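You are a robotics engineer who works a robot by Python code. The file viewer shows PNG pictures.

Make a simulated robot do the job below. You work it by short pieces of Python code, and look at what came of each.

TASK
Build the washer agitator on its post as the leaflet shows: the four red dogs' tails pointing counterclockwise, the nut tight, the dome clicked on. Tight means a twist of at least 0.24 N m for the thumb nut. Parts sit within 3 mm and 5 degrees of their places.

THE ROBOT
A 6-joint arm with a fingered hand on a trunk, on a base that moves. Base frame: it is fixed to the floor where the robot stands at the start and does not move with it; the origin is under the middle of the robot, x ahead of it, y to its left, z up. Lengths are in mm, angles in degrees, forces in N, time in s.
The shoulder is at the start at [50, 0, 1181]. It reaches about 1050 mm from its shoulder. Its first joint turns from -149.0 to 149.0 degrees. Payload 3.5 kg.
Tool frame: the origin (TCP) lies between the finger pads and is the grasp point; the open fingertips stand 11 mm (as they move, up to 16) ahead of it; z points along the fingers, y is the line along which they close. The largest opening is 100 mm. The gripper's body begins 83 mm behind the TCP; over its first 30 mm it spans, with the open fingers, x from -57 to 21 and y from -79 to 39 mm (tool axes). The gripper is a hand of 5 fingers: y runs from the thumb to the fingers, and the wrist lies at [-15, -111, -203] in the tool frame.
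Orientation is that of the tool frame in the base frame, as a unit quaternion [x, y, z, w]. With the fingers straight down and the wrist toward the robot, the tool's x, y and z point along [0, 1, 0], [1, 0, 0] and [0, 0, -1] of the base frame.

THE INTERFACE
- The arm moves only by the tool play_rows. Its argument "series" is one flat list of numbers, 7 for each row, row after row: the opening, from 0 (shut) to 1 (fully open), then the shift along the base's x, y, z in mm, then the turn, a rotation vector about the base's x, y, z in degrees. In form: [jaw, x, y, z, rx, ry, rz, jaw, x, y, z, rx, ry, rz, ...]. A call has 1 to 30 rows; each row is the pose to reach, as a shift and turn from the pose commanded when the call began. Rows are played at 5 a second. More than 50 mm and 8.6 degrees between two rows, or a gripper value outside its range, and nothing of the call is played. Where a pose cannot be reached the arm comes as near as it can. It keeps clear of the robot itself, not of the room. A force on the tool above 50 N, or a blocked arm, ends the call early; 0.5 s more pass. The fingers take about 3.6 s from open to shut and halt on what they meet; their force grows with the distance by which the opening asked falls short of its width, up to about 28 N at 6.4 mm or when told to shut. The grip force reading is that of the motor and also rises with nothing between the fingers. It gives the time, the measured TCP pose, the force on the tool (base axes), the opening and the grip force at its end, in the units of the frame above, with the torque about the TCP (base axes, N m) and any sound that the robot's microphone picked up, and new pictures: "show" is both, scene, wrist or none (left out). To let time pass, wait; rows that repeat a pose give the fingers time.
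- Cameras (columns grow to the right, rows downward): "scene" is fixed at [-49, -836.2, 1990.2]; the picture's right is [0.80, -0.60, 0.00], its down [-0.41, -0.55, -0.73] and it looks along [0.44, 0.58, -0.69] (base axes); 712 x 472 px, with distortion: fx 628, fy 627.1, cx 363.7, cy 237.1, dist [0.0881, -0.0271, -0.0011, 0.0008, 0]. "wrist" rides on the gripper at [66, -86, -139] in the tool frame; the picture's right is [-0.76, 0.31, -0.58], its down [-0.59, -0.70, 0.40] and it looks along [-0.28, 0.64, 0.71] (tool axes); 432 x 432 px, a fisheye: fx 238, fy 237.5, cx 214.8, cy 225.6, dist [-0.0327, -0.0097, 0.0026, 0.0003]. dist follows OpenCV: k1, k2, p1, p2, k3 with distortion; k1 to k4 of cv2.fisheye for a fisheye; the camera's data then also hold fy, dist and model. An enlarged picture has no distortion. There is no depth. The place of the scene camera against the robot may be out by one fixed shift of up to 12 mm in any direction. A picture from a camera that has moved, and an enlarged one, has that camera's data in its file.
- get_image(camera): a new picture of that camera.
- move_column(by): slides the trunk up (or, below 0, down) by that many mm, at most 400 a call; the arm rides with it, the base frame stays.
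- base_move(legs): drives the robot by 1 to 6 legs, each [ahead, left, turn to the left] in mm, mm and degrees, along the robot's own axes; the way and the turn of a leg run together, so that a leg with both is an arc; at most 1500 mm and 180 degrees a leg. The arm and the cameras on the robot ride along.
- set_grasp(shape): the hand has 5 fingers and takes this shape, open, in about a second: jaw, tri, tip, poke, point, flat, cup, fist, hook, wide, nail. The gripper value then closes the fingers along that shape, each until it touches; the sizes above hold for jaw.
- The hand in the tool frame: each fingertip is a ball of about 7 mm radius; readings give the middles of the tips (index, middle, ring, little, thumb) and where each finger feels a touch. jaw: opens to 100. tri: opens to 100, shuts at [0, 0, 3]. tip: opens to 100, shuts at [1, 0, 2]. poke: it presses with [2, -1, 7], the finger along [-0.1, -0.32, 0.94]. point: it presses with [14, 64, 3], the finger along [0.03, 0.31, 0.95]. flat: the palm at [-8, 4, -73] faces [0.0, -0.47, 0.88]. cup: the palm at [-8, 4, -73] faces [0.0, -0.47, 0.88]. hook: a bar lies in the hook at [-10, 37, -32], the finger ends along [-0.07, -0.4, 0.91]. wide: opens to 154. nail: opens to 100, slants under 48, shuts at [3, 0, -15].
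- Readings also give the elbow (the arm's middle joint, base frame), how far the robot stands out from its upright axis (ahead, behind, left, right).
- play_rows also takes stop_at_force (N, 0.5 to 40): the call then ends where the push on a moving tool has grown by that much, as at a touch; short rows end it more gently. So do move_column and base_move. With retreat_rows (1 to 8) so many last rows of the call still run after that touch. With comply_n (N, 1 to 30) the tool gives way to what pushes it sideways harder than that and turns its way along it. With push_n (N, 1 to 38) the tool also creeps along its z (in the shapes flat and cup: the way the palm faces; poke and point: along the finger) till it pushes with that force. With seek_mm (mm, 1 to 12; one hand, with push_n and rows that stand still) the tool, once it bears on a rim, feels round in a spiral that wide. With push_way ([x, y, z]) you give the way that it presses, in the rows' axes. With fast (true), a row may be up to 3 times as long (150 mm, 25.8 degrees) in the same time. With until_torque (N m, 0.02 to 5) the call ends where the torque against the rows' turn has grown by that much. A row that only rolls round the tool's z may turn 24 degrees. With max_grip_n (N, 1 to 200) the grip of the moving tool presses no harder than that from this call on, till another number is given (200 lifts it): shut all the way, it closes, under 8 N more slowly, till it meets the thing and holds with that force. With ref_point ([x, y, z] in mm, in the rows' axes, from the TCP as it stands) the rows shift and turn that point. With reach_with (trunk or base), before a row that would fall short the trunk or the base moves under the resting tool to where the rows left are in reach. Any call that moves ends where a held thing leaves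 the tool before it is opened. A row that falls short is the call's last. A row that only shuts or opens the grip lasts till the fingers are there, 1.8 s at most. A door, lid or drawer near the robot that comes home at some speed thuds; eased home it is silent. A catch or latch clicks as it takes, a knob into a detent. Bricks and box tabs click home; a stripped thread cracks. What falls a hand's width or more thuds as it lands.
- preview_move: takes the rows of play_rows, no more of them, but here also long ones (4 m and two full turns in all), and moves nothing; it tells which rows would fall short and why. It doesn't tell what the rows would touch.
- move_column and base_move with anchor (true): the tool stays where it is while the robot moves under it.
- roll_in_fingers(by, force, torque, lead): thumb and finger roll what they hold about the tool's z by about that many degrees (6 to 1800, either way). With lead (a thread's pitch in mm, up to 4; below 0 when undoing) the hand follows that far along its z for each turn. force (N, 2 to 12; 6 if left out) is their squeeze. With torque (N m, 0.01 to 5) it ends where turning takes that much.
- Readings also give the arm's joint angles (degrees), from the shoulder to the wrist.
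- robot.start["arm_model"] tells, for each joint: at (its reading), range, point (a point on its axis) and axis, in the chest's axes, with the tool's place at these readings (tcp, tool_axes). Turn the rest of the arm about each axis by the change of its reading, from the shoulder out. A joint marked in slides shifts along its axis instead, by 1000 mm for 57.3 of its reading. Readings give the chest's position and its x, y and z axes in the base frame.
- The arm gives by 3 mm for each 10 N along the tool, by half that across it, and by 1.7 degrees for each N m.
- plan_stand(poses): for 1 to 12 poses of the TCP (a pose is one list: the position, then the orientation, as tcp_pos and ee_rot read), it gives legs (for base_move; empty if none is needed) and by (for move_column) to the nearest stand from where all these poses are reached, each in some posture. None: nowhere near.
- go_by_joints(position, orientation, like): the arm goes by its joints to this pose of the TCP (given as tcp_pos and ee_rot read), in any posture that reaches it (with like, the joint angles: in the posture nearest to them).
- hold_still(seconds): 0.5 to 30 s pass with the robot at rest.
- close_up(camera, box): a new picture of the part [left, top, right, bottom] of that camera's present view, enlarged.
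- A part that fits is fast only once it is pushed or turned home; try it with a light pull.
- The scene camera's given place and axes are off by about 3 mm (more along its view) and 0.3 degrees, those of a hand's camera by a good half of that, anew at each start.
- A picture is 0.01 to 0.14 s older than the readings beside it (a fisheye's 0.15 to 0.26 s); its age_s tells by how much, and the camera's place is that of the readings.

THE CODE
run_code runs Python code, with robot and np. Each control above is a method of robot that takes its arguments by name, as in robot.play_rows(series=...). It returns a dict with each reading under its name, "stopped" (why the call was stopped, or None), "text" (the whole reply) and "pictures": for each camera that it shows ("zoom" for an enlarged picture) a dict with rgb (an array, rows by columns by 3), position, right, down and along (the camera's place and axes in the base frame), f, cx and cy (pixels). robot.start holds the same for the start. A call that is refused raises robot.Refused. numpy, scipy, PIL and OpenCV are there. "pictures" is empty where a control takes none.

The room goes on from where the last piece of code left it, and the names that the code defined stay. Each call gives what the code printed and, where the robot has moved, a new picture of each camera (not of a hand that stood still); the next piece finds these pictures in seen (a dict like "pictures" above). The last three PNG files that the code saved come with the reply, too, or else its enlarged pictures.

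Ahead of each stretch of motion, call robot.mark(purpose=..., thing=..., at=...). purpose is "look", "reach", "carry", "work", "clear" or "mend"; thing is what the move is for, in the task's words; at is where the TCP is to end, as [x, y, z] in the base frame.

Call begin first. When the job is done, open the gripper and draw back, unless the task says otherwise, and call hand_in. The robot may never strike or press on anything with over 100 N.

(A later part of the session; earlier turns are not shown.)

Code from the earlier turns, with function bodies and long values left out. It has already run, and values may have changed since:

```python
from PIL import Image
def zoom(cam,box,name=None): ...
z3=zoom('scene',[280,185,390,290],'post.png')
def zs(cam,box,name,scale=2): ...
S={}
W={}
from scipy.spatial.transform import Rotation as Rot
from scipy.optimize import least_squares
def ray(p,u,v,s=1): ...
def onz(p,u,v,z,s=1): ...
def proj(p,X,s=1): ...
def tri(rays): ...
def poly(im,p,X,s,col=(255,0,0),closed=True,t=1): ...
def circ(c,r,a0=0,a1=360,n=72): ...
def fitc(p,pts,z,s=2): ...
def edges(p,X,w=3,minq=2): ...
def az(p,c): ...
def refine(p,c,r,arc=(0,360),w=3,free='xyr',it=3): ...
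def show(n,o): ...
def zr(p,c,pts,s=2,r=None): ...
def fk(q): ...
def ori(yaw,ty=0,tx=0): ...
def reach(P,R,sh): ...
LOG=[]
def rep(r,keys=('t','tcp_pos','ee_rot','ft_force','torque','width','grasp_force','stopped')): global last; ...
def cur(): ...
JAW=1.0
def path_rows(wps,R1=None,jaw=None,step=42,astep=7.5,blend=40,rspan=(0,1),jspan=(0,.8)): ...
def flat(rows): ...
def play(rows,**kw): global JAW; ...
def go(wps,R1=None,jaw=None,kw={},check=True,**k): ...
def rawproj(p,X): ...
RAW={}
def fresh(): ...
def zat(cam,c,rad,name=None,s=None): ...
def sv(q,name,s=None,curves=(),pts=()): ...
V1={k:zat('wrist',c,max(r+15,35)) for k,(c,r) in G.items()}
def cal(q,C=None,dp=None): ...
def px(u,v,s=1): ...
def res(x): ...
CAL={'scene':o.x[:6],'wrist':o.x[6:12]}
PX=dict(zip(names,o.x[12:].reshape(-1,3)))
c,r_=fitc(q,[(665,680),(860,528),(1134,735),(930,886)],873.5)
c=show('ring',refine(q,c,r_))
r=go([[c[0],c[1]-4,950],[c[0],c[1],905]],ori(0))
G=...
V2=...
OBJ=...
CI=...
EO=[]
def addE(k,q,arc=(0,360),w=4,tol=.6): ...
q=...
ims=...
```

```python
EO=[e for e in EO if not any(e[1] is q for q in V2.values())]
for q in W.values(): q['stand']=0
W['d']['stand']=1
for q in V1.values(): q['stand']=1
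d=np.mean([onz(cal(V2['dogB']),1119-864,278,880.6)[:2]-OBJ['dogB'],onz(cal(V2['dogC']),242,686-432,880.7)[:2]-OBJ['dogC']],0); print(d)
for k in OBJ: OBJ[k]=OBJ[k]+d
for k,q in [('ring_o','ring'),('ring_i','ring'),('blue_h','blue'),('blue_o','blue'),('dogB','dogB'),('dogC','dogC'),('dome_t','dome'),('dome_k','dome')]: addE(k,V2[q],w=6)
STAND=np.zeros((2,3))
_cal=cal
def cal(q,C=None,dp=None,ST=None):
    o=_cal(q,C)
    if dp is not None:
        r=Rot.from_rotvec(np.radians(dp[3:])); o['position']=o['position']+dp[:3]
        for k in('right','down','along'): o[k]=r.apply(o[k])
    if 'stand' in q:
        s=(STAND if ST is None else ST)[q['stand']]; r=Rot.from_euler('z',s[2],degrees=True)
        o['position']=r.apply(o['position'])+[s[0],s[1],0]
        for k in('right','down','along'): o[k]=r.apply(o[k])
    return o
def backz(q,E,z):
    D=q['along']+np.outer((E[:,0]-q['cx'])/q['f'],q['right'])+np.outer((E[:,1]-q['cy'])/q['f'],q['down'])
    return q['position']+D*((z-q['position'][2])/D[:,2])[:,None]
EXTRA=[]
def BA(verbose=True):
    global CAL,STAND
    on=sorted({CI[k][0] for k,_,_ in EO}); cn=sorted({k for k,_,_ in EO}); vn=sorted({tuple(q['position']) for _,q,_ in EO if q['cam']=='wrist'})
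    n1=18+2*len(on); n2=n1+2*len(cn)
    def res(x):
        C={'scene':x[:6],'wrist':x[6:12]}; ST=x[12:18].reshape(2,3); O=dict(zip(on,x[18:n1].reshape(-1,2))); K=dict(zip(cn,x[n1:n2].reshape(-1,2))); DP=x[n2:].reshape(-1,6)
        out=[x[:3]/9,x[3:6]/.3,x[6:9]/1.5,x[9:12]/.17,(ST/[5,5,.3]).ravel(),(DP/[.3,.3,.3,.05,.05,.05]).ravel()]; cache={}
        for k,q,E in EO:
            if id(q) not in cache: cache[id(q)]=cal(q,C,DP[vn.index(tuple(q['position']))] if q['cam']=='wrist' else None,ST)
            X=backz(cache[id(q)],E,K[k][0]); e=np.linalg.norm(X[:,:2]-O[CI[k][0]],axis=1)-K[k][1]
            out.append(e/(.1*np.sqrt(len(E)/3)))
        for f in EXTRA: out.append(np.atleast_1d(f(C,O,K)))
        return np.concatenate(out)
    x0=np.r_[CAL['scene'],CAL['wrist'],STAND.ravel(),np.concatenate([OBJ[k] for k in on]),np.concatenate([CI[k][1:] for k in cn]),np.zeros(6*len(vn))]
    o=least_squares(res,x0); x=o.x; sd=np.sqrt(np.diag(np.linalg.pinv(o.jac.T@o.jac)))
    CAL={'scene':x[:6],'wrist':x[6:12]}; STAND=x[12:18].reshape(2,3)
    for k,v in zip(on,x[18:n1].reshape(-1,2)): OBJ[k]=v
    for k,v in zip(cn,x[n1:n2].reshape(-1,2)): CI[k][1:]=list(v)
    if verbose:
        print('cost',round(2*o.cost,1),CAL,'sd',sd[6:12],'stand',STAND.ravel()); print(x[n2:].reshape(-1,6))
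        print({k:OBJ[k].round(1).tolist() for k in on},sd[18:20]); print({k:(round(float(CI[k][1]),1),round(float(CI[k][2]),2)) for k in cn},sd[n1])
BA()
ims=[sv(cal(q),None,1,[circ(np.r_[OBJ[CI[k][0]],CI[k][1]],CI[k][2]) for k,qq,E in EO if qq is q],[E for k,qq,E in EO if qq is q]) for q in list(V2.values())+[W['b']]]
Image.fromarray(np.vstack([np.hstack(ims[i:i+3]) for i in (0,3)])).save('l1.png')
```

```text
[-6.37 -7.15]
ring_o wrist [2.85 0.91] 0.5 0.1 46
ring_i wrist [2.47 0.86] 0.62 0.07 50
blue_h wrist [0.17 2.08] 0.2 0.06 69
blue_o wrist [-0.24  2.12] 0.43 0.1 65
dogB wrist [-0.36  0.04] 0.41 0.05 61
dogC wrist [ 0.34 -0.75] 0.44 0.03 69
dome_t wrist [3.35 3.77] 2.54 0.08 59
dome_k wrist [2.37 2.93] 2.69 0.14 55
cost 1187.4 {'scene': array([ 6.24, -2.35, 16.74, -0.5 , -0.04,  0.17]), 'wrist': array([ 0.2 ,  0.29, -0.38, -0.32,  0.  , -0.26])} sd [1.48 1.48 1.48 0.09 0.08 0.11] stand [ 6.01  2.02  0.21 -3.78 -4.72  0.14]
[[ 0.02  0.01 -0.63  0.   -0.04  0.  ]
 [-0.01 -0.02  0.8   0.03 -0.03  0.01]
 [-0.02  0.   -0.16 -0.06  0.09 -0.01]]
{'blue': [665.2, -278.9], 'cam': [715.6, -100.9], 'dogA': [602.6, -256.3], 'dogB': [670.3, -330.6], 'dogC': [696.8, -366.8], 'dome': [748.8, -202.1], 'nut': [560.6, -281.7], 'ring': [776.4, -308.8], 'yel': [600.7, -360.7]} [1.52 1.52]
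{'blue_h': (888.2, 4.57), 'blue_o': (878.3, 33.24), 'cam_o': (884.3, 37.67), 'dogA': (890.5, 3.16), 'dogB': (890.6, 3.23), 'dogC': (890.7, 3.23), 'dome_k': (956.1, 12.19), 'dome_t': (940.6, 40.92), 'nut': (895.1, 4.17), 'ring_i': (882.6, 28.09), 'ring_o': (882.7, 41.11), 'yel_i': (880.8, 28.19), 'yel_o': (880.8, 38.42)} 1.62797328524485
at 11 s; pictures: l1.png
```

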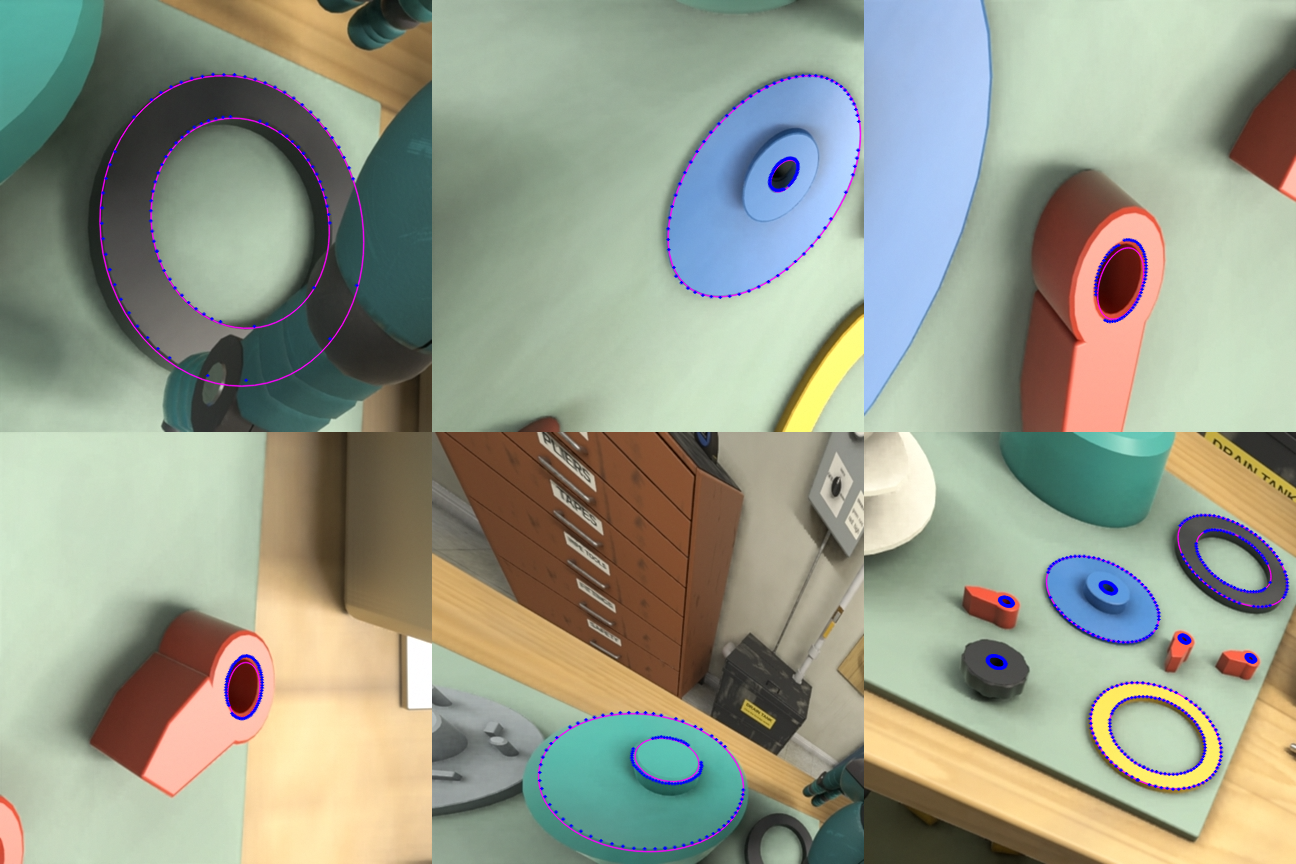

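```python
def perobs():
    for k,q,E in EO:
        X=backz(cal(q),E,CI[k][1]); e=np.linalg.norm(X[:,:2]-OBJ[CI[k][0]],axis=1)-CI[k][2]
        if np.sqrt((e**2).mean())>.2: print(k,q['cam'],q['position'],e.mean().round(2),e.std().round(2))
EO=[e for e in EO if not(e[0]=='dome_k' and e[1] is V2['dome'])]
for k in('dogB','dogC'):
    CI[k+'2']=[k,CI[k][1],3.7]
EO=[((k+'2') if k in('dogB','dogC') and any(q is v for v in V2.values()) else k,q,E) for k,q,E in EO]
EXTRA=[lambda C,O,K:[(K['dogB2'][0]-K['dogB'][0]-.3)/.2,(K['dogC2'][0]-K['dogC'][0]-.3)/.2]]
BA(); perobs()
```

```text
cost 311.4 {'scene': array([ 2.89, -1.31,  6.39, -0.41,  0.03,  0.22]), 'wrist': array([ 0.07,  0.15, -0.16, -0.13,  0.01, -0.18])} sd [1.48 1.48 1.48 0.09 0.08 0.11] stand [ 3.59  1.99  0.05 -3.52 -3.09  0.02]
[[ 0.01  0.01 -0.56 -0.   -0.   -0.  ]
 [-0.01 -0.01  1.21 -0.01  0.04  0.01]
 [-0.01  0.   -0.65 -0.   -0.02  0.  ]]
{'blue': [666.0, -278.4], 'cam': [717.2, -98.9], 'dogA': [603.0, -255.5], 'dogB': [671.3, -330.5], 'dogC': [698.0, -367.0], 'dome': [751.2, -200.6], 'nut': [560.6, -281.0], 'ring': [778.2, -308.7], 'yel': [600.9, -360.8]} [1.52 1.52]
{'blue_h': (886.3, 4.61), 'blue_o': (876.4, 33.51), 'cam_o': (882.7, 38.02), 'dogA': (888.4, 3.19), 'dogB': (888.5, 3.13), 'dogB2': (888.8, 3.65), 'dogC': (888.5, 3.12), 'dogC2': (888.8, 3.67), 'dome_k': (954.2, 11.83), 'dome_t': (938.2, 41.58), 'nut': (893.0, 4.21), 'ring_i': (880.7, 28.36), 'ring_o': (880.8, 41.51), 'yel_i': (878.5, 28.45), 'yel_o': (878.5, 38.77)} 1.6301863617246546
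ring_o wrist [ 264.8 -450.6 1284. ] 0.18 0.49
ring_o wrist [ 605.7 -273.8 1145.4] -0.23 0.43
ring_i wrist [ 264.8 -450.6 1284. ] -0.16 0.52
ring_i wrist [ 605.7 -273.8 1145.4] 0.01 0.46
yel_o wrist [ 264.8 -450.6 1284. ] 0.14 0.33
yel_o wrist [ 605.7 -273.8 1145.4] -0.35 0.33
yel_i wrist [ 264.8 -450.6 1284. ] -0.05 0.33
yel_i wrist [ 605.7 -273.8 1145.4] 0.04 0.38
blue_o wrist [ 264.8 -450.6 1284. ] 0.15 0.4
blue_o wrist [ 605.7 -273.8 1145.4] -0.24 0.16
blue_h wrist [ 264.8 -450.6 1284. ] -0.13 0.45
dogA wrist [ 264.8 -450.6 1284. ] -0.1 0.39
dogA wrist [ 605.7 -273.8 1145.4] 0.07 0.22
dogB wrist [ 264.8 -450.6 1284. ] -0.11 0.39
dogB wrist [ 605.7 -273.8 1145.4] 0.07 0.29
dogC wrist [ 264.8 -450.6 1284. ] -0.12 0.43
dogC wrist [ 605.7 -273.8 1145.4] 0.11 0.46
nut wrist [ 264.8 -450.6 1284. ] -0.08 0.32
nut wrist [ 605.7 -273.8 1145.4] 0.05 0.28
dome_t wrist [ 605.7 -273.8 1145.4] -0.15 0.54
dome_k wrist [ 605.7 -273.8 1145.4] 0.12 0.52
cam_o wrist [ 605.7 -273.8 1145.4] -0.08 0.54
ring_o wrist [ 701.  -238.2 1044.4] -0.16 0.42
ring_i wrist [ 701.  -238.2 1044.4] 0.09 0.25
blue_o wrist [ 701.  -238.2 1044.4] 0.01 0.4
dogB2 wrist [ 701.  -238.2 1044.4] 0.04 0.34
dogC2 wrist [ 701.  -238.2 1044.4] 0.04 0.4
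dome_t wrist [ 701.  -238.2 1044.4] 0.24 0.29
at 11 s; pictures: none, as the robot has not moved
```

```python
import inspect
DPS=[3,3,3,.2,.2,.2]
def BA(verbose=True):
    global CAL,STAND,DPV
    on=sorted({CI[k][0] for k,_,_ in EO}); cn=sorted({k for k,_,_ in EO}); vn=sorted({tuple(q['position']) for _,q,_ in EO if q['cam']=='wrist'})
    n1=18+2*len(on); n2=n1+2*len(cn)
    def res(x):
        C={'scene':x[:6],'wrist':x[6:12]}; ST=x[12:18].reshape(2,3); O=dict(zip(on,x[18:n1].reshape(-1,2))); K=dict(zip(cn,x[n1:n2].reshape(-1,2))); DP=x[n2:].reshape(-1,6)
        out=[x[:3]/9,x[3:6]/.3,x[6:9]/1.5,x[9:12]/.17,(ST/[5,5,.3]).ravel(),(DP/DPS).ravel()]; cache={}
        for k,q,E in EO:
            if id(q) not in cache: cache[id(q)]=cal(q,C,DP[vn.index(tuple(q['position']))] if q['cam']=='wrist' else None,ST)
            X=backz(cache[id(q)],E,K[k][0]); e=np.linalg.norm(X[:,:2]-O[CI[k][0]],axis=1)-K[k][1]
            out.append(e/(.1*np.sqrt(len(E)/3)))
        for f in EXTRA: out.append(np.atleast_1d(f(C,O,K)))
        return np.concatenate(out)
    x0=np.r_[CAL['scene'],CAL['wrist'],STAND.ravel(),np.concatenate([OBJ[k] for k in on]),np.concatenate([CI[k][1:] for k in cn]),np.zeros(6*len(vn))]
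    o=least_squares(res,x0); x=o.x; sd=np.sqrt(np.diag(np.linalg.pinv(o.jac.T@o.jac)))
    CAL={'scene':x[:6],'wrist':x[6:12]}; STAND=x[12:18].reshape(2,3); DPV=dict(zip(vn,x[n2:].reshape(-1,6)))
    for k,v in zip(on,x[18:n1].reshape(-1,2)): OBJ[k]=v
    for k,v in zip(cn,x[n1:n2].reshape(-1,2)): CI[k][1:]=list(v)
    if verbose:
        print('cost',round(2*o.cost,1),CAL,'sd',sd[6:12],'stand',STAND.ravel()); print(np.c_[vn,x[n2:].reshape(-1,6)])
        print({k:OBJ[k].round(1).tolist() for k in on},sd[18:20]); print({k:(round(float(CI[k][1]),1),round(float(CI[k][2]),2)) for k in cn},sd[n1])
BA(); perobs()
q=zat('scene',last['tcp_pos'],90)
P,Q=cur(); tipsW=P+Q.apply(last['fingertips'])
def ball(q,c_,r=7):
    d=c_-q['position']; d/=np.linalg.norm(d); a=np.cross(d,q['down']); a/=np.linalg.norm(a); b=np.cross(d,a); t=np.linspace(0,2*np.pi,40)
    return c_+r*(np.outer(np.cos(t),a)+np.outer(np.sin(t),b))
sv(cal(q),'l1.png',2,[ball(cal(q),t) for t in tipsW])
q=zat('wrist',P,60); sv(q,'l2.png',2,[ball(q,t) for t in tipsW]);
```

```text
cost 270.1 {'scene': array([ 3.43,  0.08, 10.6 , -0.34,  0.03,  0.19]), 'wrist': array([ 0.14,  0.13, -0.24, -0.05,  0.02, -0.11])} sd [1.49 1.48 1.49 0.12 0.11 0.13] stand [ 3.09  1.72  0.08 -2.68 -2.26 -0.  ]
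[[ 264.8  -450.6  1284.      1.11    0.62   -2.02   -0.02   -0.05   -0.02]
 [ 605.7  -273.8  1145.4    -0.96   -0.81    2.23   -0.06    0.15    0.06]
 [ 701.   -238.2  1044.4    -0.97   -0.26    0.6    -0.06   -0.02    0.02]]
{'blue': [665.5, -278.5], 'cam': [716.3, -99.8], 'dogA': [602.7, -255.7], 'dogB': [670.7, -330.3], 'dogC': [697.3, -366.7], 'dome': [750.2, -201.0], 'nut': [560.4, -281.2], 'ring': [777.1, -308.6], 'yel': [600.6, -360.5]} [2.85 2.81]
{'blue_h': (888.4, 4.59), 'blue_o': (878.5, 33.37), 'cam_o': (885.1, 37.85), 'dogA': (890.5, 3.18), 'dogB': (890.5, 3.11), 'dogB2': (890.8, 3.63), 'dogC': (890.5, 3.11), 'dogC2': (890.9, 3.65), 'dome_k': (956.1, 11.78), 'dome_t': (940.2, 41.41), 'nut': (895.0, 4.19), 'ring_i': (883.0, 28.25), 'ring_o': (883.1, 41.34), 'yel_i': (880.6, 28.33), 'yel_o': (880.6, 38.6)} 3.025061914690508
ring_o wrist [ 264.8 -450.6 1284. ] 0.28 0.4
ring_o wrist [ 605.7 -273.8 1145.4] -0.17 0.83
ring_i wrist [ 264.8 -450.6 1284. ] -0.07 0.43
ring_i wrist [ 605.7 -273.8 1145.4] 0.18 0.68
yel_o wrist [ 264.8 -450.6 1284. ] 0.22 0.12
yel_o wrist [ 605.7 -273.8 1145.4] -0.5 1.69
yel_i wrist [ 605.7 -273.8 1145.4] 0.06 1.71
blue_o wrist [ 264.8 -450.6 1284. ] 0.21 0.28
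blue_o wrist [ 605.7 -273.8 1145.4] -0.44 1.18
blue_h wrist [ 264.8 -450.6 1284. ] -0.14 0.32
blue_h wrist [ 605.7 -273.8 1145.4] 0.26 0.93
dogA wrist [ 264.8 -450.6 1284. ] -0.1 0.34
dogA wrist [ 605.7 -273.8 1145.4] 0.06 1.26
dogB wrist [ 264.8 -450.6 1284. ] -0.12 0.17
dogB wrist [ 605.7 -273.8 1145.4] 0.3 1.21
dogC wrist [ 264.8 -450.6 1284. ] -0.13 0.24
dogC wrist [ 605.7 -273.8 1145.4] 0.36 1.28
nut wrist [ 264.8 -450.6 1284. ] -0.04 0.26
nut wrist [ 605.7 -273.8 1145.4] 0.36 1.58
dome_t wrist [ 605.7 -273.8 1145.4] -0.33 0.32
dome_k wrist [ 605.7 -273.8 1145.4] -0.16 0.18
cam_o wrist [ 605.7 -273.8 1145.4] -0.23 0.8
ring_o wrist [ 701.  -238.2 1044.4] -0.16 0.69
ring_i wrist [ 701.  -238.2 1044.4] 0.13 0.5
blue_h wrist [ 701.  -238.2 1044.4] 0.29 0.93
blue_o wrist [ 701.  -238.2 1044.4] -0.2 0.74
dogB2 wrist [ 701.  -238.2 1044.4] 0.14 0.96
dogC2 wrist [ 701.  -238.2 1044.4] 0.13 0.97
dome_t wrist [ 701.  -238.2 1044.4] -0.3 0.44
at 11 s; pictures: l1.png, l2.png
```

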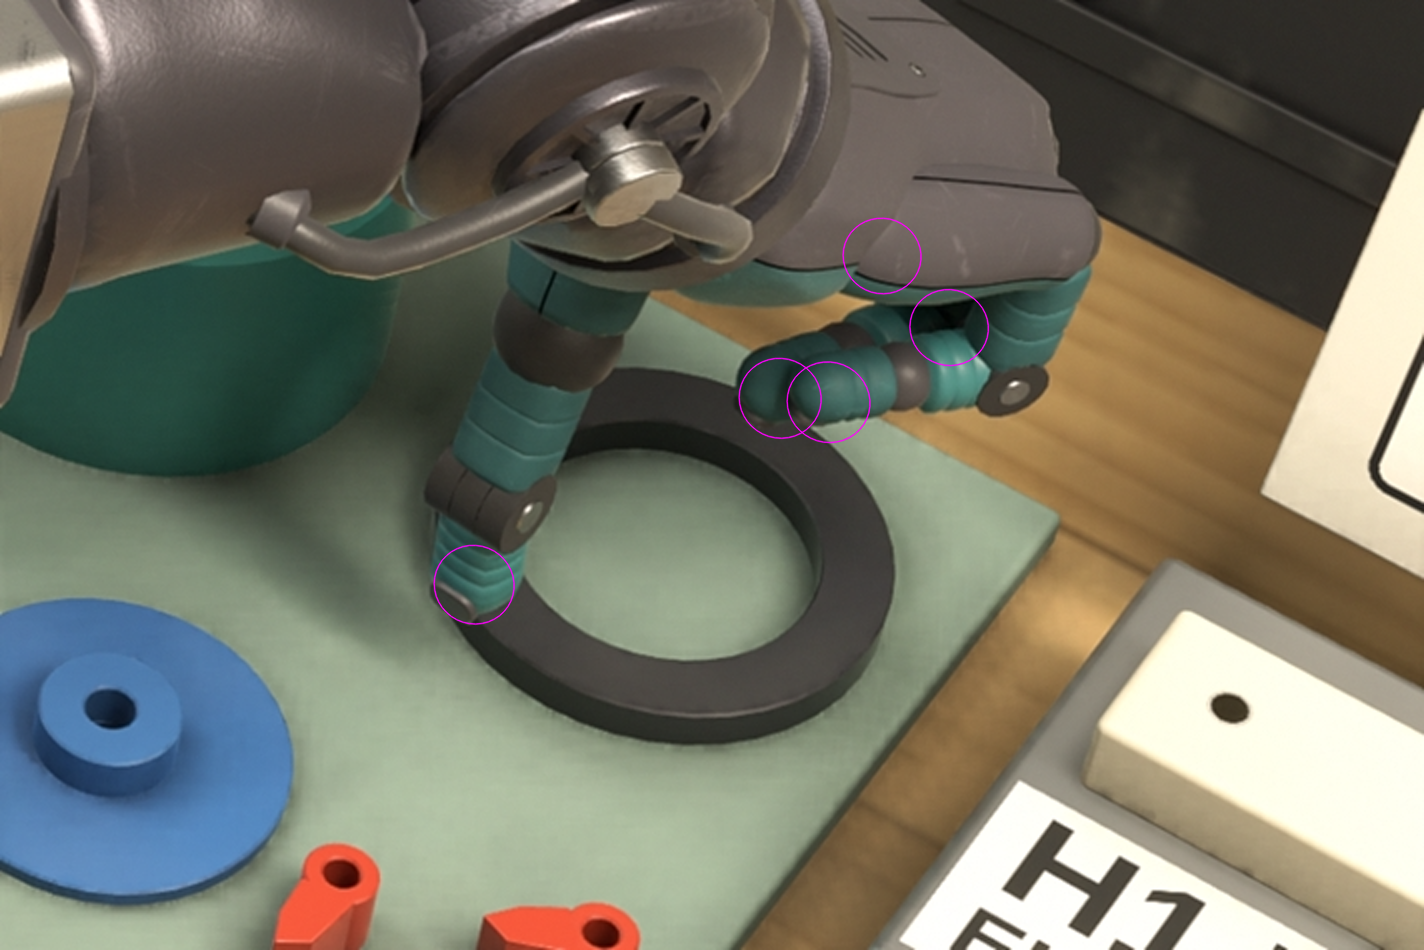

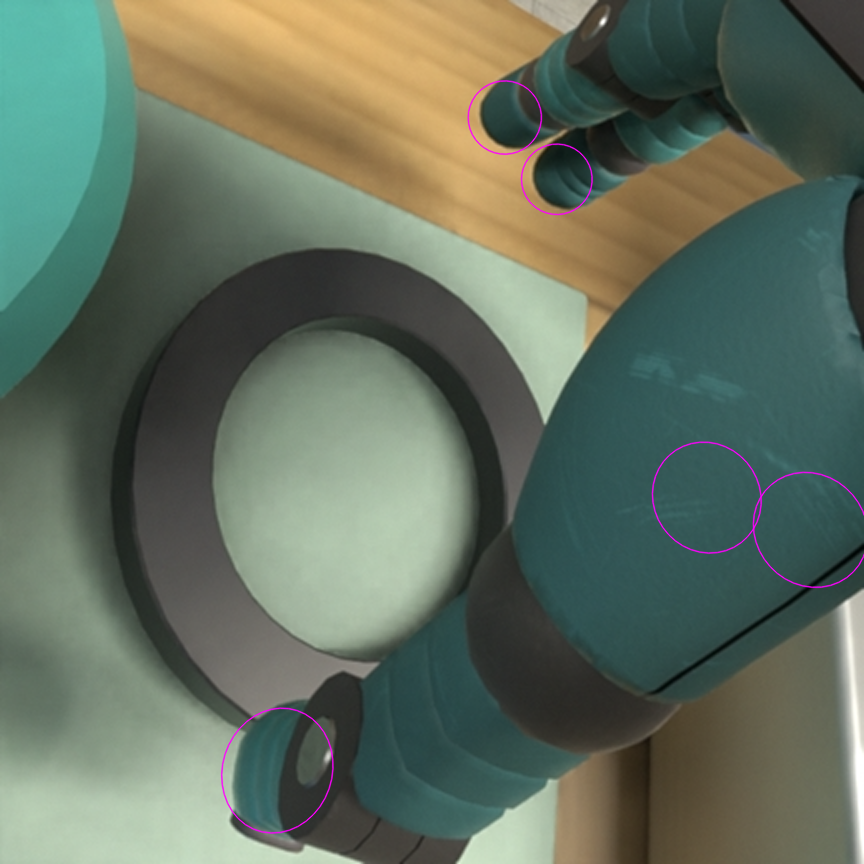

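```python
def toobs(k,q,E,sig=.15):
    qq=cal(q); z=CI[k][1]; X=backz(qq,E,z)[:,:2]
    o=least_squares(lambda v:np.linalg.norm(X-v[:2],axis=1)-v[2],np.r_[OBJ[CI[k][0]],CI[k][2]],loss='cauchy',f_scale=.15).x
    c_=np.r_[o[:2],z]; dep=(c_-qq['position'])@qq['along']; dist=np.linalg.norm(c_-qq['position'])
    return dict(k=k,q=q,uv=proj(qq,c_)[0],ar=o[2]/dist,dist=dist,sig=sig)
OB=[toobs(*e,sig=.3 if e[1] is W['b'] else .15) for e in EO]
DPS=[.4,.4,.4,.06,.06,.06]
def BA(verbose=True):
    global CAL,STAND,DPV
    on=sorted({CI[o['k']][0] for o in OB}); cn=sorted({o['k'] for o in OB}); vn=sorted({tuple(o['q']['position']) for o in OB if o['q']['cam']=='wrist'})
    n1=18+2*len(on); n2=n1+2*len(cn)
    def res(x,det=False):
        C={'scene':x[:6],'wrist':x[6:12]}; ST=x[12:18].reshape(2,3); O=dict(zip(on,x[18:n1].reshape(-1,2))); K=dict(zip(cn,x[n1:n2].reshape(-1,2))); DP=x[n2:].reshape(-1,6)
        out=[x[:3]/9,x[3:6]/.3,x[6:9]/1.5,x[9:12]/.17,(ST/[5,5,.3]).ravel(),(DP/DPS).ravel()]; cache={}
        for ob in OB:
            q,k=ob['q'],ob['k']; key=tuple(q['position'])
            if key not in cache: cache[key]=cal(q,C,DP[vn.index(key)] if q['cam']=='wrist' else None,ST)
            qq=dict(cache[key],f=q['f'],cx=q['cx'],cy=q['cy']); o_,d=ray(qq,*ob['uv']); v=np.r_[O[CI[k][0]],K[k][0]]-o_; L=np.linalg.norm(v)
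            e=np.r_[(v/L-d)*ob['dist']/ob['sig'],(K[k][1]/L-ob['ar'])*ob['dist']/.25 if ob['ar'] else 0]
            if det and abs(e).max()>2.2: print('  ',k,q['position'],e)
            out.append(e)
        for f in EXTRA: out.append(np.atleast_1d(f(C,O,K)))
        return np.concatenate(out)
    x0=np.r_[CAL['scene'],CAL['wrist'],STAND.ravel(),np.concatenate([OBJ[k] for k in on]),np.concatenate([CI[k][1:] for k in cn]),np.zeros(6*len(vn))]
    o=least_squares(res,x0,loss='soft_l1',f_scale=2); x=o.x; sd=np.sqrt(np.diag(np.linalg.pinv(o.jac.T@o.jac)))
    CAL={'scene':x[:6],'wrist':x[6:12]}; STAND=x[12:18].reshape(2,3); DPV=dict(zip(vn,x[n2:].reshape(-1,6)))
    for k,v in zip(on,x[18:n1].reshape(-1,2)): OBJ[k]=v
    for k,v in zip(cn,x[n1:n2].reshape(-1,2)): CI[k][1:]=list(v)
    if verbose:
        print('cost',round(2*o.cost,1),len(OB),CAL,'sd',sd[6:12],'stand',STAND.ravel()); print(np.c_[vn,x[n2:].reshape(-1,6)]); res(x,True)
        print({k:OBJ[k].round(1).tolist() for k in on},sd[18:20]); print({k:(round(float(CI[k][1]),1),round(float(CI[k][2]),2)) for k in cn},sd[n1])
BA()
```

```text
cost 34.6 43 {'scene': array([ 1.43,  2.38,  3.29, -0.24,  0.06,  0.17]), 'wrist': array([ 0.05, -0.01, -0.11, -0.03, -0.01, -0.08])} sd [1.48 1.48 1.49 0.13 0.14 0.14] stand [ 1.68  0.7   0.08 -4.2  -3.29  0.02]
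[[ 264.8  -450.6  1284.      0.01    0.     -0.25   -0.01    0.02    0.  ]
 [ 605.7  -273.8  1145.4    -0.02   -0.02    1.23   -0.01   -0.02    0.01]
 [ 701.   -238.2  1044.4     0.01    0.02   -0.5     0.01   -0.     -0.  ]]
{'blue': [666.3, -278.0], 'cam': [717.9, -97.7], 'dogA': [603.2, -255.0], 'dogB': [671.5, -330.2], 'dogC': [698.3, -366.8], 'dome': [751.7, -200.0], 'nut': [560.6, -280.6], 'ring': [778.7, -308.3], 'yel': [601.0, -360.5]} [1.59 1.61]
{'blue_h': (885.9, 4.62), 'blue_o': (876.1, 33.62), 'cam_o': (882.3, 38.18), 'dogA': (887.7, 3.22), 'dogB': (888.0, 3.14), 'dogB2': (888.4, 3.65), 'dogC': (888.0, 3.13), 'dogC2': (888.4, 3.67), 'dome_k': (954.0, 11.88), 'dome_t': (938.1, 41.76), 'nut': (892.3, 4.23), 'ring_i': (880.6, 28.46), 'ring_o': (880.6, 41.65), 'yel_i': (877.7, 28.54), 'yel_o': (877.7, 38.9)} 1.8487220359087926
at 11 s; pictures: none, as the robot has not moved
```

```python
robot.mark(purpose='reach',thing='black ring',at=[779,-308.3,884])
def rows_to(targets,jaw=None,R1=None):
    P0,Q0=cur(); rv=np.degrees((R1*Q0.inv()).as_rotvec()) if R1 is not None else np.zeros(3)
    return [[JAW if jaw is None else jaw]+list(np.array(t)-P0)+list(rv) for t in targets]
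x,y=779.2,-308.3
r=play(rows_to([[x+3,y+1.5,899],[x,y,894],[x,y,890],[x,y,887.5]]+[[x,y,z] for z in np.arange(886,880,-1.)]),stop_at_force=3)
```

```text
t: 13.2; tcp_pos: [776.6, -309.4, 882.6]; ee_rot: [0.708, 0.706, 0.001, 0.001]; ft_force: [0.2, -0.9, 0.1]; torque: [0.01, 0.03, 0.01]; width: 99.9; grasp_force: 0.0; fingertips: [[8.3, 56.5, -0.3], [-9.0, 56.7, 4.2], [-23.3, -15.1, -39.7], [-33.3, -15.9, -48.5], [0.3, -58.5, 2.7]]
at 13 s; pictures: scene, wrist
```

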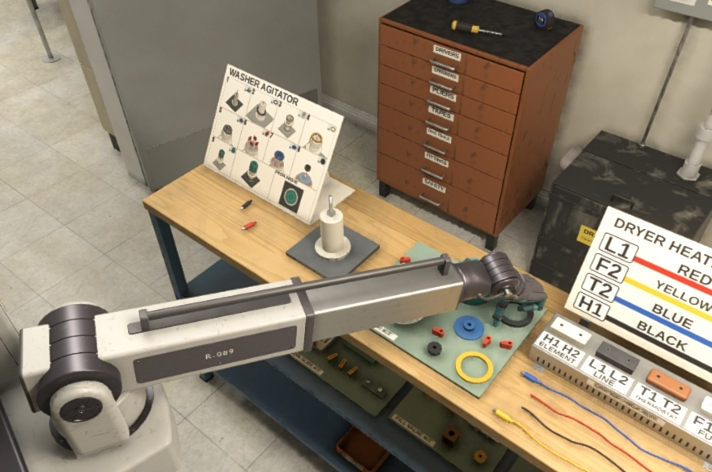

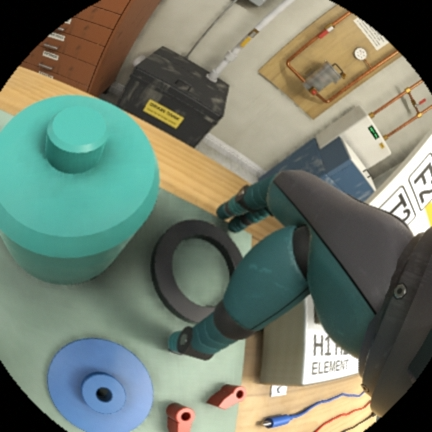

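```python
fresh()
def C3(k): return np.r_[OBJ[CI[k][0]],CI[k][1]]
def addO(k,q,arc=(0,360),w=5,sig=.15):
    E=addE(k,q,arc,w); OB.append(toobs(k,q,E,sig))
def sheet(qs,name='l1.png',n=3):
    ims=[sv(cal(q),None,1,[circ(C3(k),CI[k][2]) for k,qq,E in EO if qq is q],[E for k,qq,E in EO if qq is q]) for q in qs]
    while len(ims)%n: ims.append(ims[0]*0)
    Image.fromarray(np.vstack([np.hstack(ims[i:i+n]) for i in range(0,len(ims),n)])).save(name)
V3={k:zat('wrist',C3(k),rad) for k,rad in [('ring_o',55),('blue_h',30),('dogC2',25),('dome_t',45)]}
for k,q in [('ring_o','ring_o'),('ring_i','ring_o'),('blue_h','blue_h'),('blue_o','blue_h'),('dogC2','dogC2'),('dome_t','dome_t')]: addO(k,V3[q],w=8)
sheet(V3.values(),n=2)
DPS=[1.5,1.5,1.5,.1,.1,.1]; BA()
print(robot.preview_move(series=[1,0,0,0,0,0,0])['text']); print(RAW['wrist']['position'],RAW['wrist']['age_s'])
```

```text
ring_o wrist [-1.49  0.16] -0.83 0.12 39
ring_i wrist [-1.77  0.02] -0.36 0.08 46
blue_h wrist [-0.2  -0.18] 0.07 0.05 68
blue_o wrist [-0.66 -0.14] -0.51 0.11 72
dogC2 wrist [-0.72  0.74] -0.05 0.03 70
dome_t wrist [-1.44 -1.51] -0.73 0.07 55
cost 34.2 49 {'scene': array([ 0.12,  3.14, -2.92, -0.21,  0.08,  0.2 ]), 'wrist': array([-0.05, -0.1 ,  0.01,  0.03,  0.01, -0.05])} sd [1.49 1.49 1.49 0.14 0.14 0.14] stand [ 0.06  0.31  0.01 -4.12 -2.94 -0.02]
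[[ 264.8  -450.6  1284.      0.      0.03   -1.06   -0.01   -0.      0.  ]
 [ 605.7  -273.8  1145.4    -0.35   -0.25    1.31   -0.01    0.04    0.02]
 [ 690.6  -243.8  1021.6     0.38    0.47    0.84   -0.01   -0.05    0.03]
 [ 701.   -238.2  1044.4     0.03   -0.14   -1.07    0.02    0.01   -0.03]]
{'blue': [666.4, -278.1], 'cam': [718.3, -97.0], 'dogA': [603.0, -255.0], 'dogB': [671.6, -330.6], 'dogC': [698.5, -367.4], 'dome': [752.2, -199.8], 'nut': [560.1, -280.8], 'ring': [779.4, -308.6], 'yel': [600.7, -361.1]} [1.86 1.86]
{'blue_h': (884.4, 4.67), 'blue_o': (874.6, 33.73), 'cam_o': (881.1, 38.37), 'dogA': (886.4, 3.23), 'dogB': (886.6, 3.15), 'dogB2': (886.9, 3.67), 'dogC': (886.6, 3.15), 'dogC2': (886.9, 3.69), 'dome_k': (953.0, 11.94), 'dome_t': (937.0, 41.96), 'nut': (891.0, 4.24), 'ring_i': (879.1, 28.59), 'ring_o': (879.2, 41.76), 'yel_i': (876.3, 28.67), 'yel_o': (876.3, 39.07)} 2.1396662169803307
every row is in reach
fingertips at the last pose, as now bent (base frame): [[834.0, -300.0, 882.0], [835.0, -318.0, 878.0], [762.0, -332.0, 922.0], [762.0, -342.0, 930.0], [720.0, -309.0, 879.0]]
[ 690.6 -243.8 1021.6] 0.221
at 13 s; pictures: scene, wrist, l1.png
```

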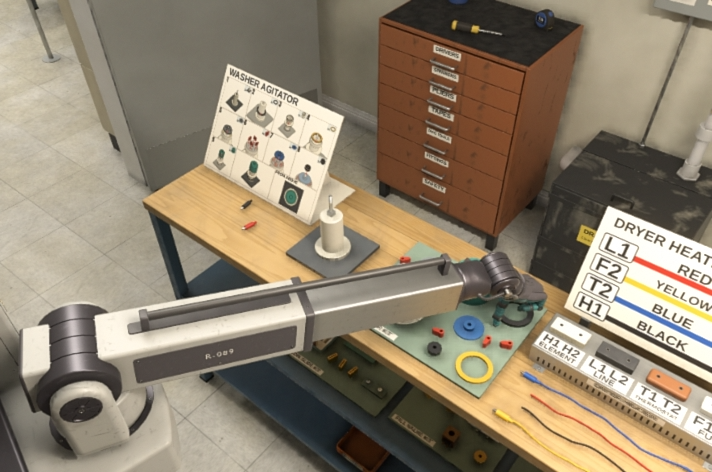

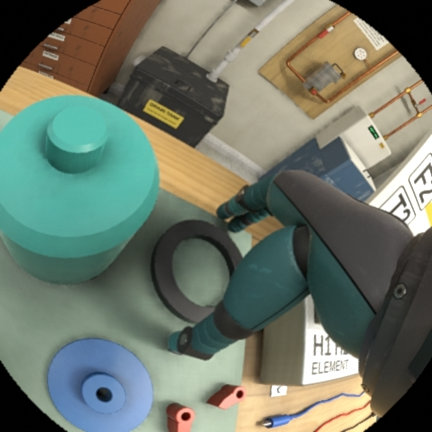

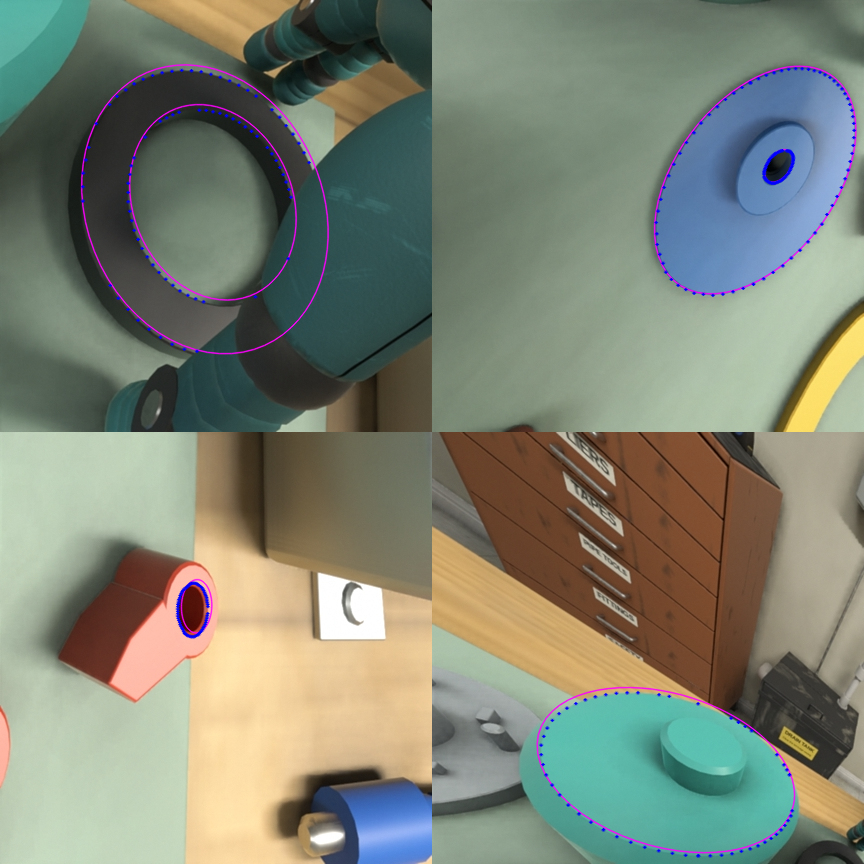

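```python
r=robot.get_image(camera='wrist'); print(r['text']); print([k for k in r])
for l in LOG:
    x,R=fk(l['joint angles']); ch=np.array(l['chest position']); A=np.array(l['chest axes']).T
    print(l['t'],l['tcp_pos'],l['chest position'],l['robot x, y, heading'],l['trunk travel left (down, up)'],l['joint angles'],l['elbow'])
```

```text
taken
['stopped', 'text', 'taken', 'pictures']
3.0 [169.3, -632.7, 1142.4] [-182.4, -117.6, 1179.8] [-182.5, -119.3, -0.4] [-676.0, 34.0] [70.1, 106.3, 0.0, 6.2, 34.5, -91.5, -64.5] [27.7, -556.2, 1315.4]
3.9 [169.3, -632.7, 1142.4] [-182.4, -117.6, 1179.8] [-182.6, -119.3, -0.4] [-676.0, 34.0] [70.1, 106.3, 0.0, 6.2, 34.5, -91.5, -64.5] [27.7, -556.2, 1315.4]
7.7 [691.5, -340.5, 1005.5] [-180.8, -115.0, 1180.7] [-182.6, -119.3, -0.4] [-676.0, 34.0] [18.4, 92.1, 0.0, 15.5, 13.0, -57.2, -22.0] [485.9, -325.8, 1207.4]
9.2 [772.3, -339.9, 1006.0] [-99.3, -116.1, 1180.5] [-98.5, -119.3, -0.2] [-676.0, 34.0] [18.4, 92.1, 0.0, 15.5, 13.1, -57.2, -22.1] [569.4, -326.1, 1202.3]
10.7 [787.8, -304.0, 903.3] [-100.0, -116.1, 1181.5] [-98.9, -119.3, -0.2] [-676.0, 34.0] [15.5, 84.4, 0.0, 15.9, 12.3, -49.0, -20.6] [579.6, -293.0, 1117.7]
13.2 [776.6, -309.4, 882.6] [-99.9, -116.1, 1181.5] [-98.8, -119.3, -0.2] [-676.0, 34.0] [16.0, 82.7, 0.0, 15.6, 13.1, -47.5, -21.8] [566.4, -296.5, 1097.7]
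at 13 s; pictures: none, as the robot has not moved
```

```python
CP,CQ=np.array([777.,-309.2,882.6]),Rot.from_quat([0.708,0.706,0.0005,0.0005])
def cur(): return CP.copy(),CQ
def play(rows,**kw):
    global JAW,CP,CQ
    r=robot.play_rows(series=flat(rows),**kw); JAW=rows[-1][0]
    P,Q=np.array(r['tcp_pos']),Rot.from_quat(r['ee_rot'])
    Pe=CP+rows[-1][1:4]; Qe=Rot.from_rotvec(np.radians(rows[-1][4:7]))*CQ
    if r['stopped'] or 'push_n' in kw or 'comply_n' in kw or 'ref_point' in kw or np.linalg.norm(P-Pe)>4: CP,CQ=P,Q
    else: CP=Pe+.25*(P-Pe); CQ=Rot.from_rotvec(.25*(Q*Qe.inv()).as_rotvec())*Qe
    return rep(r)
r=play([[.96,2.5,.5,0,0,0,0],[.9,2.8,.6,0,0,0,0],[.84,2.8,.6,0,0,0,0],[.7,2.8,.6,0,0,0,0],[.7,2.8,.6,0,0,0,0]],push_n=2,max_grip_n=10)
```

```text
t: 15.9; tcp_pos: [781.3, -308.4, 881.8]; ee_rot: [0.708, 0.706, 0.0, 0.0]; ft_force: [1.0, -0.2, 2.6]; mean force: [-0.41, -0.19, 2.92]; torque: [0.02, 0.04, 0.01]; width: 77.8; grasp_force: 9.8; fingertips: [[9.0, 46.1, 3.8], [-9.2, 45.1, 4.7], [-22.5, -19.4, -49.7], [-31.1, -17.8, -60.2], [0.6, -44.8, 3.7]]; touch: [[8.6, 40.6, 3.4], [-9.0, 41.4, 4.1], -, -, [0.5, -41.2, 4.3]]
at 16 s; pictures: scene, wrist
```

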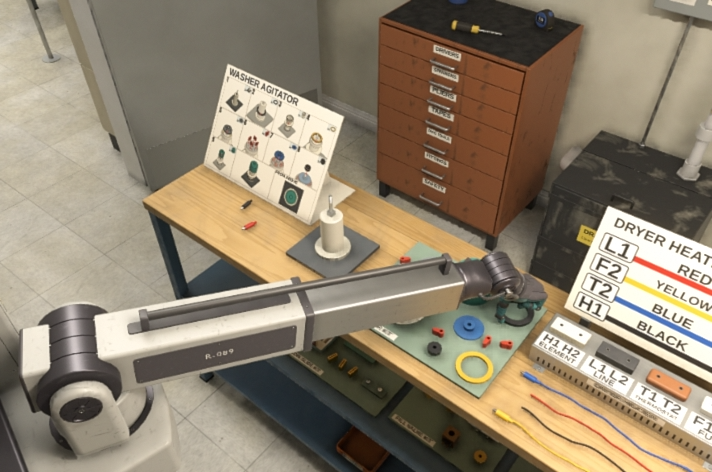

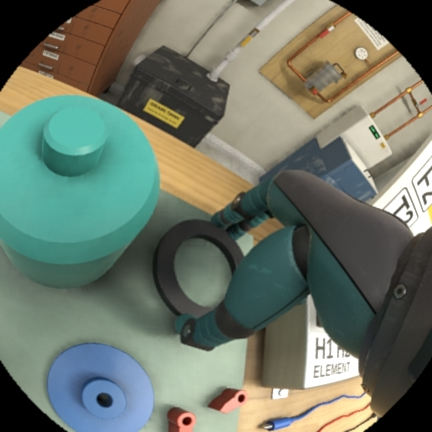

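```python
ZM=871.0
def vert(q,top,bot,z,s=2,known='top'):
    a,b=(top,bot) if known=='top' else (bot,top)
    A=onz(q,*a,z,s); return least_squares(lambda x:onz(q,*b,x[0],s)[:2]-A[:2],[z]).x[0]
q=cal(S['ring']); ZT=vert(q,(1303,683),(1299,708),ZM); print('table',ZT)
q=cal(S['post']); zp=vert(q,(1342,777),(1341,820),ZT,known='bot'); print('plate',zp, vert(q,(13,880),(18,925),ZT,known='bot'))
q=cal(z3); cb,rb=fitc(q,[(267,290),(290,326),(346,343),(400,328),(426,290)],zp,1); cb=show('flange foot',refine(q,cb,rb,arc=(-80,80)))
q=cal(S['post']); print(zr(q,cb,[(427,790),(470,695),(880,680),(932,790),(560,943),(820,935)]))
q=cal(S['posttop']); print('shoulder',zr(q,cb,[(336,680),(450,836),(660,878),(880,820),(984,665)]),'top',zr(q,cb,[(369,640),(480,790),(660,829),(860,770),(948,630)]),'stud',zr(q,cb,[(596,96),(631,74),(666,96),(631,119)]))
fresh(); q=zat('wrist',C3('ring_o'),55); qq=cal(q)
for k in('ring_o','ring_i'): show(k,refine(qq,C3(k),CI[k][2],w=6))
print(q['position']-CQ.apply([66,-86,-139]))
```

```text
table 864.2290157439082
plate 875.0654492734699 875.5457186267683
flange foot [569.4  111.53 875.07] D 89.92 res 0.08
[884.66  44.83]
shoulder [984.78  28.06] top [987.95  24.97] stud [1048.23    2.95]
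ring_o [ 781.73 -308.38  879.22] D 84.34 res 0.2
ring_i [ 779.09 -308.04  879.1 ] D 56.35 res 0.28
[ 779.41 -307.64  882.3 ]
at 16 s; pictures: 079_zoom.png
```

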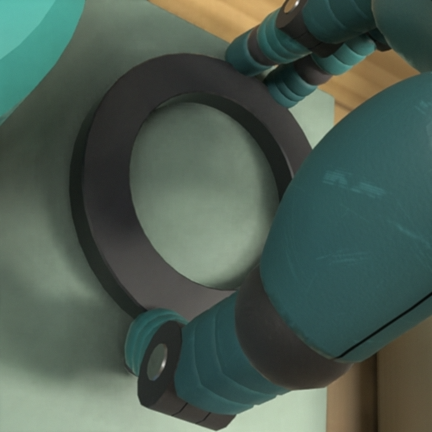

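```python
CP=np.array([780.2,-308.2,882.0])
robot.mark(purpose='carry',thing='black ring',at=[569.4,111.5,975])
r=go([[780,-308,990],[640,-20,1085],[569.4,111.5,1075]],ori(0),blend=70)
fresh()
OBJ['post']=cb[:2].copy(); CI.update({'p_fl':['post',884.7,44.8],'p_sh':['post',984.8,28.06],'p_top':['post',988,25],'p_stud':['post',1048.2,2.95]})
V4={'a':zat('wrist',[569.4,111.5,1040],70),'b':zat('wrist',[569.4,111.5,930],80)}
sv(cal(V4['a']),'l1.png',2,[circ(C3(k),CI[k][2]) for k in CI if k.startswith('p_')]);sv(cal(V4['b']),'l2.png',2,[circ(C3(k),CI[k][2]) for k in CI if k.startswith('p_')])
q=zat('scene',[569.4,111.5,1030],80,'l3.png')
```

```text
t: 20.2; tcp_pos: [570.6, 111.2, 1073.4]; ee_rot: [0.706, 0.708, -0.001, -0.001]; ft_force: [-0.3, -0.1, -0.3]; torque: [-0.02, 0.05, -0.01]; width: 77.3; grasp_force: 10.1; fingertips: [[8.5, 45.7, 3.5], [-9.2, 45.1, 4.7], [-22.9, -18.7, -54.6], [-32.9, -17.8, -62.0], [1.2, -45.1, 3.5]]; touch: [[8.9, 41.6, 3.6], [-8.4, 41.0, 4.2], -, -, [0.6, -40.0, 3.1]]
at 20 s; pictures: scene, wrist, l1.png, l2.png, l3.png
```

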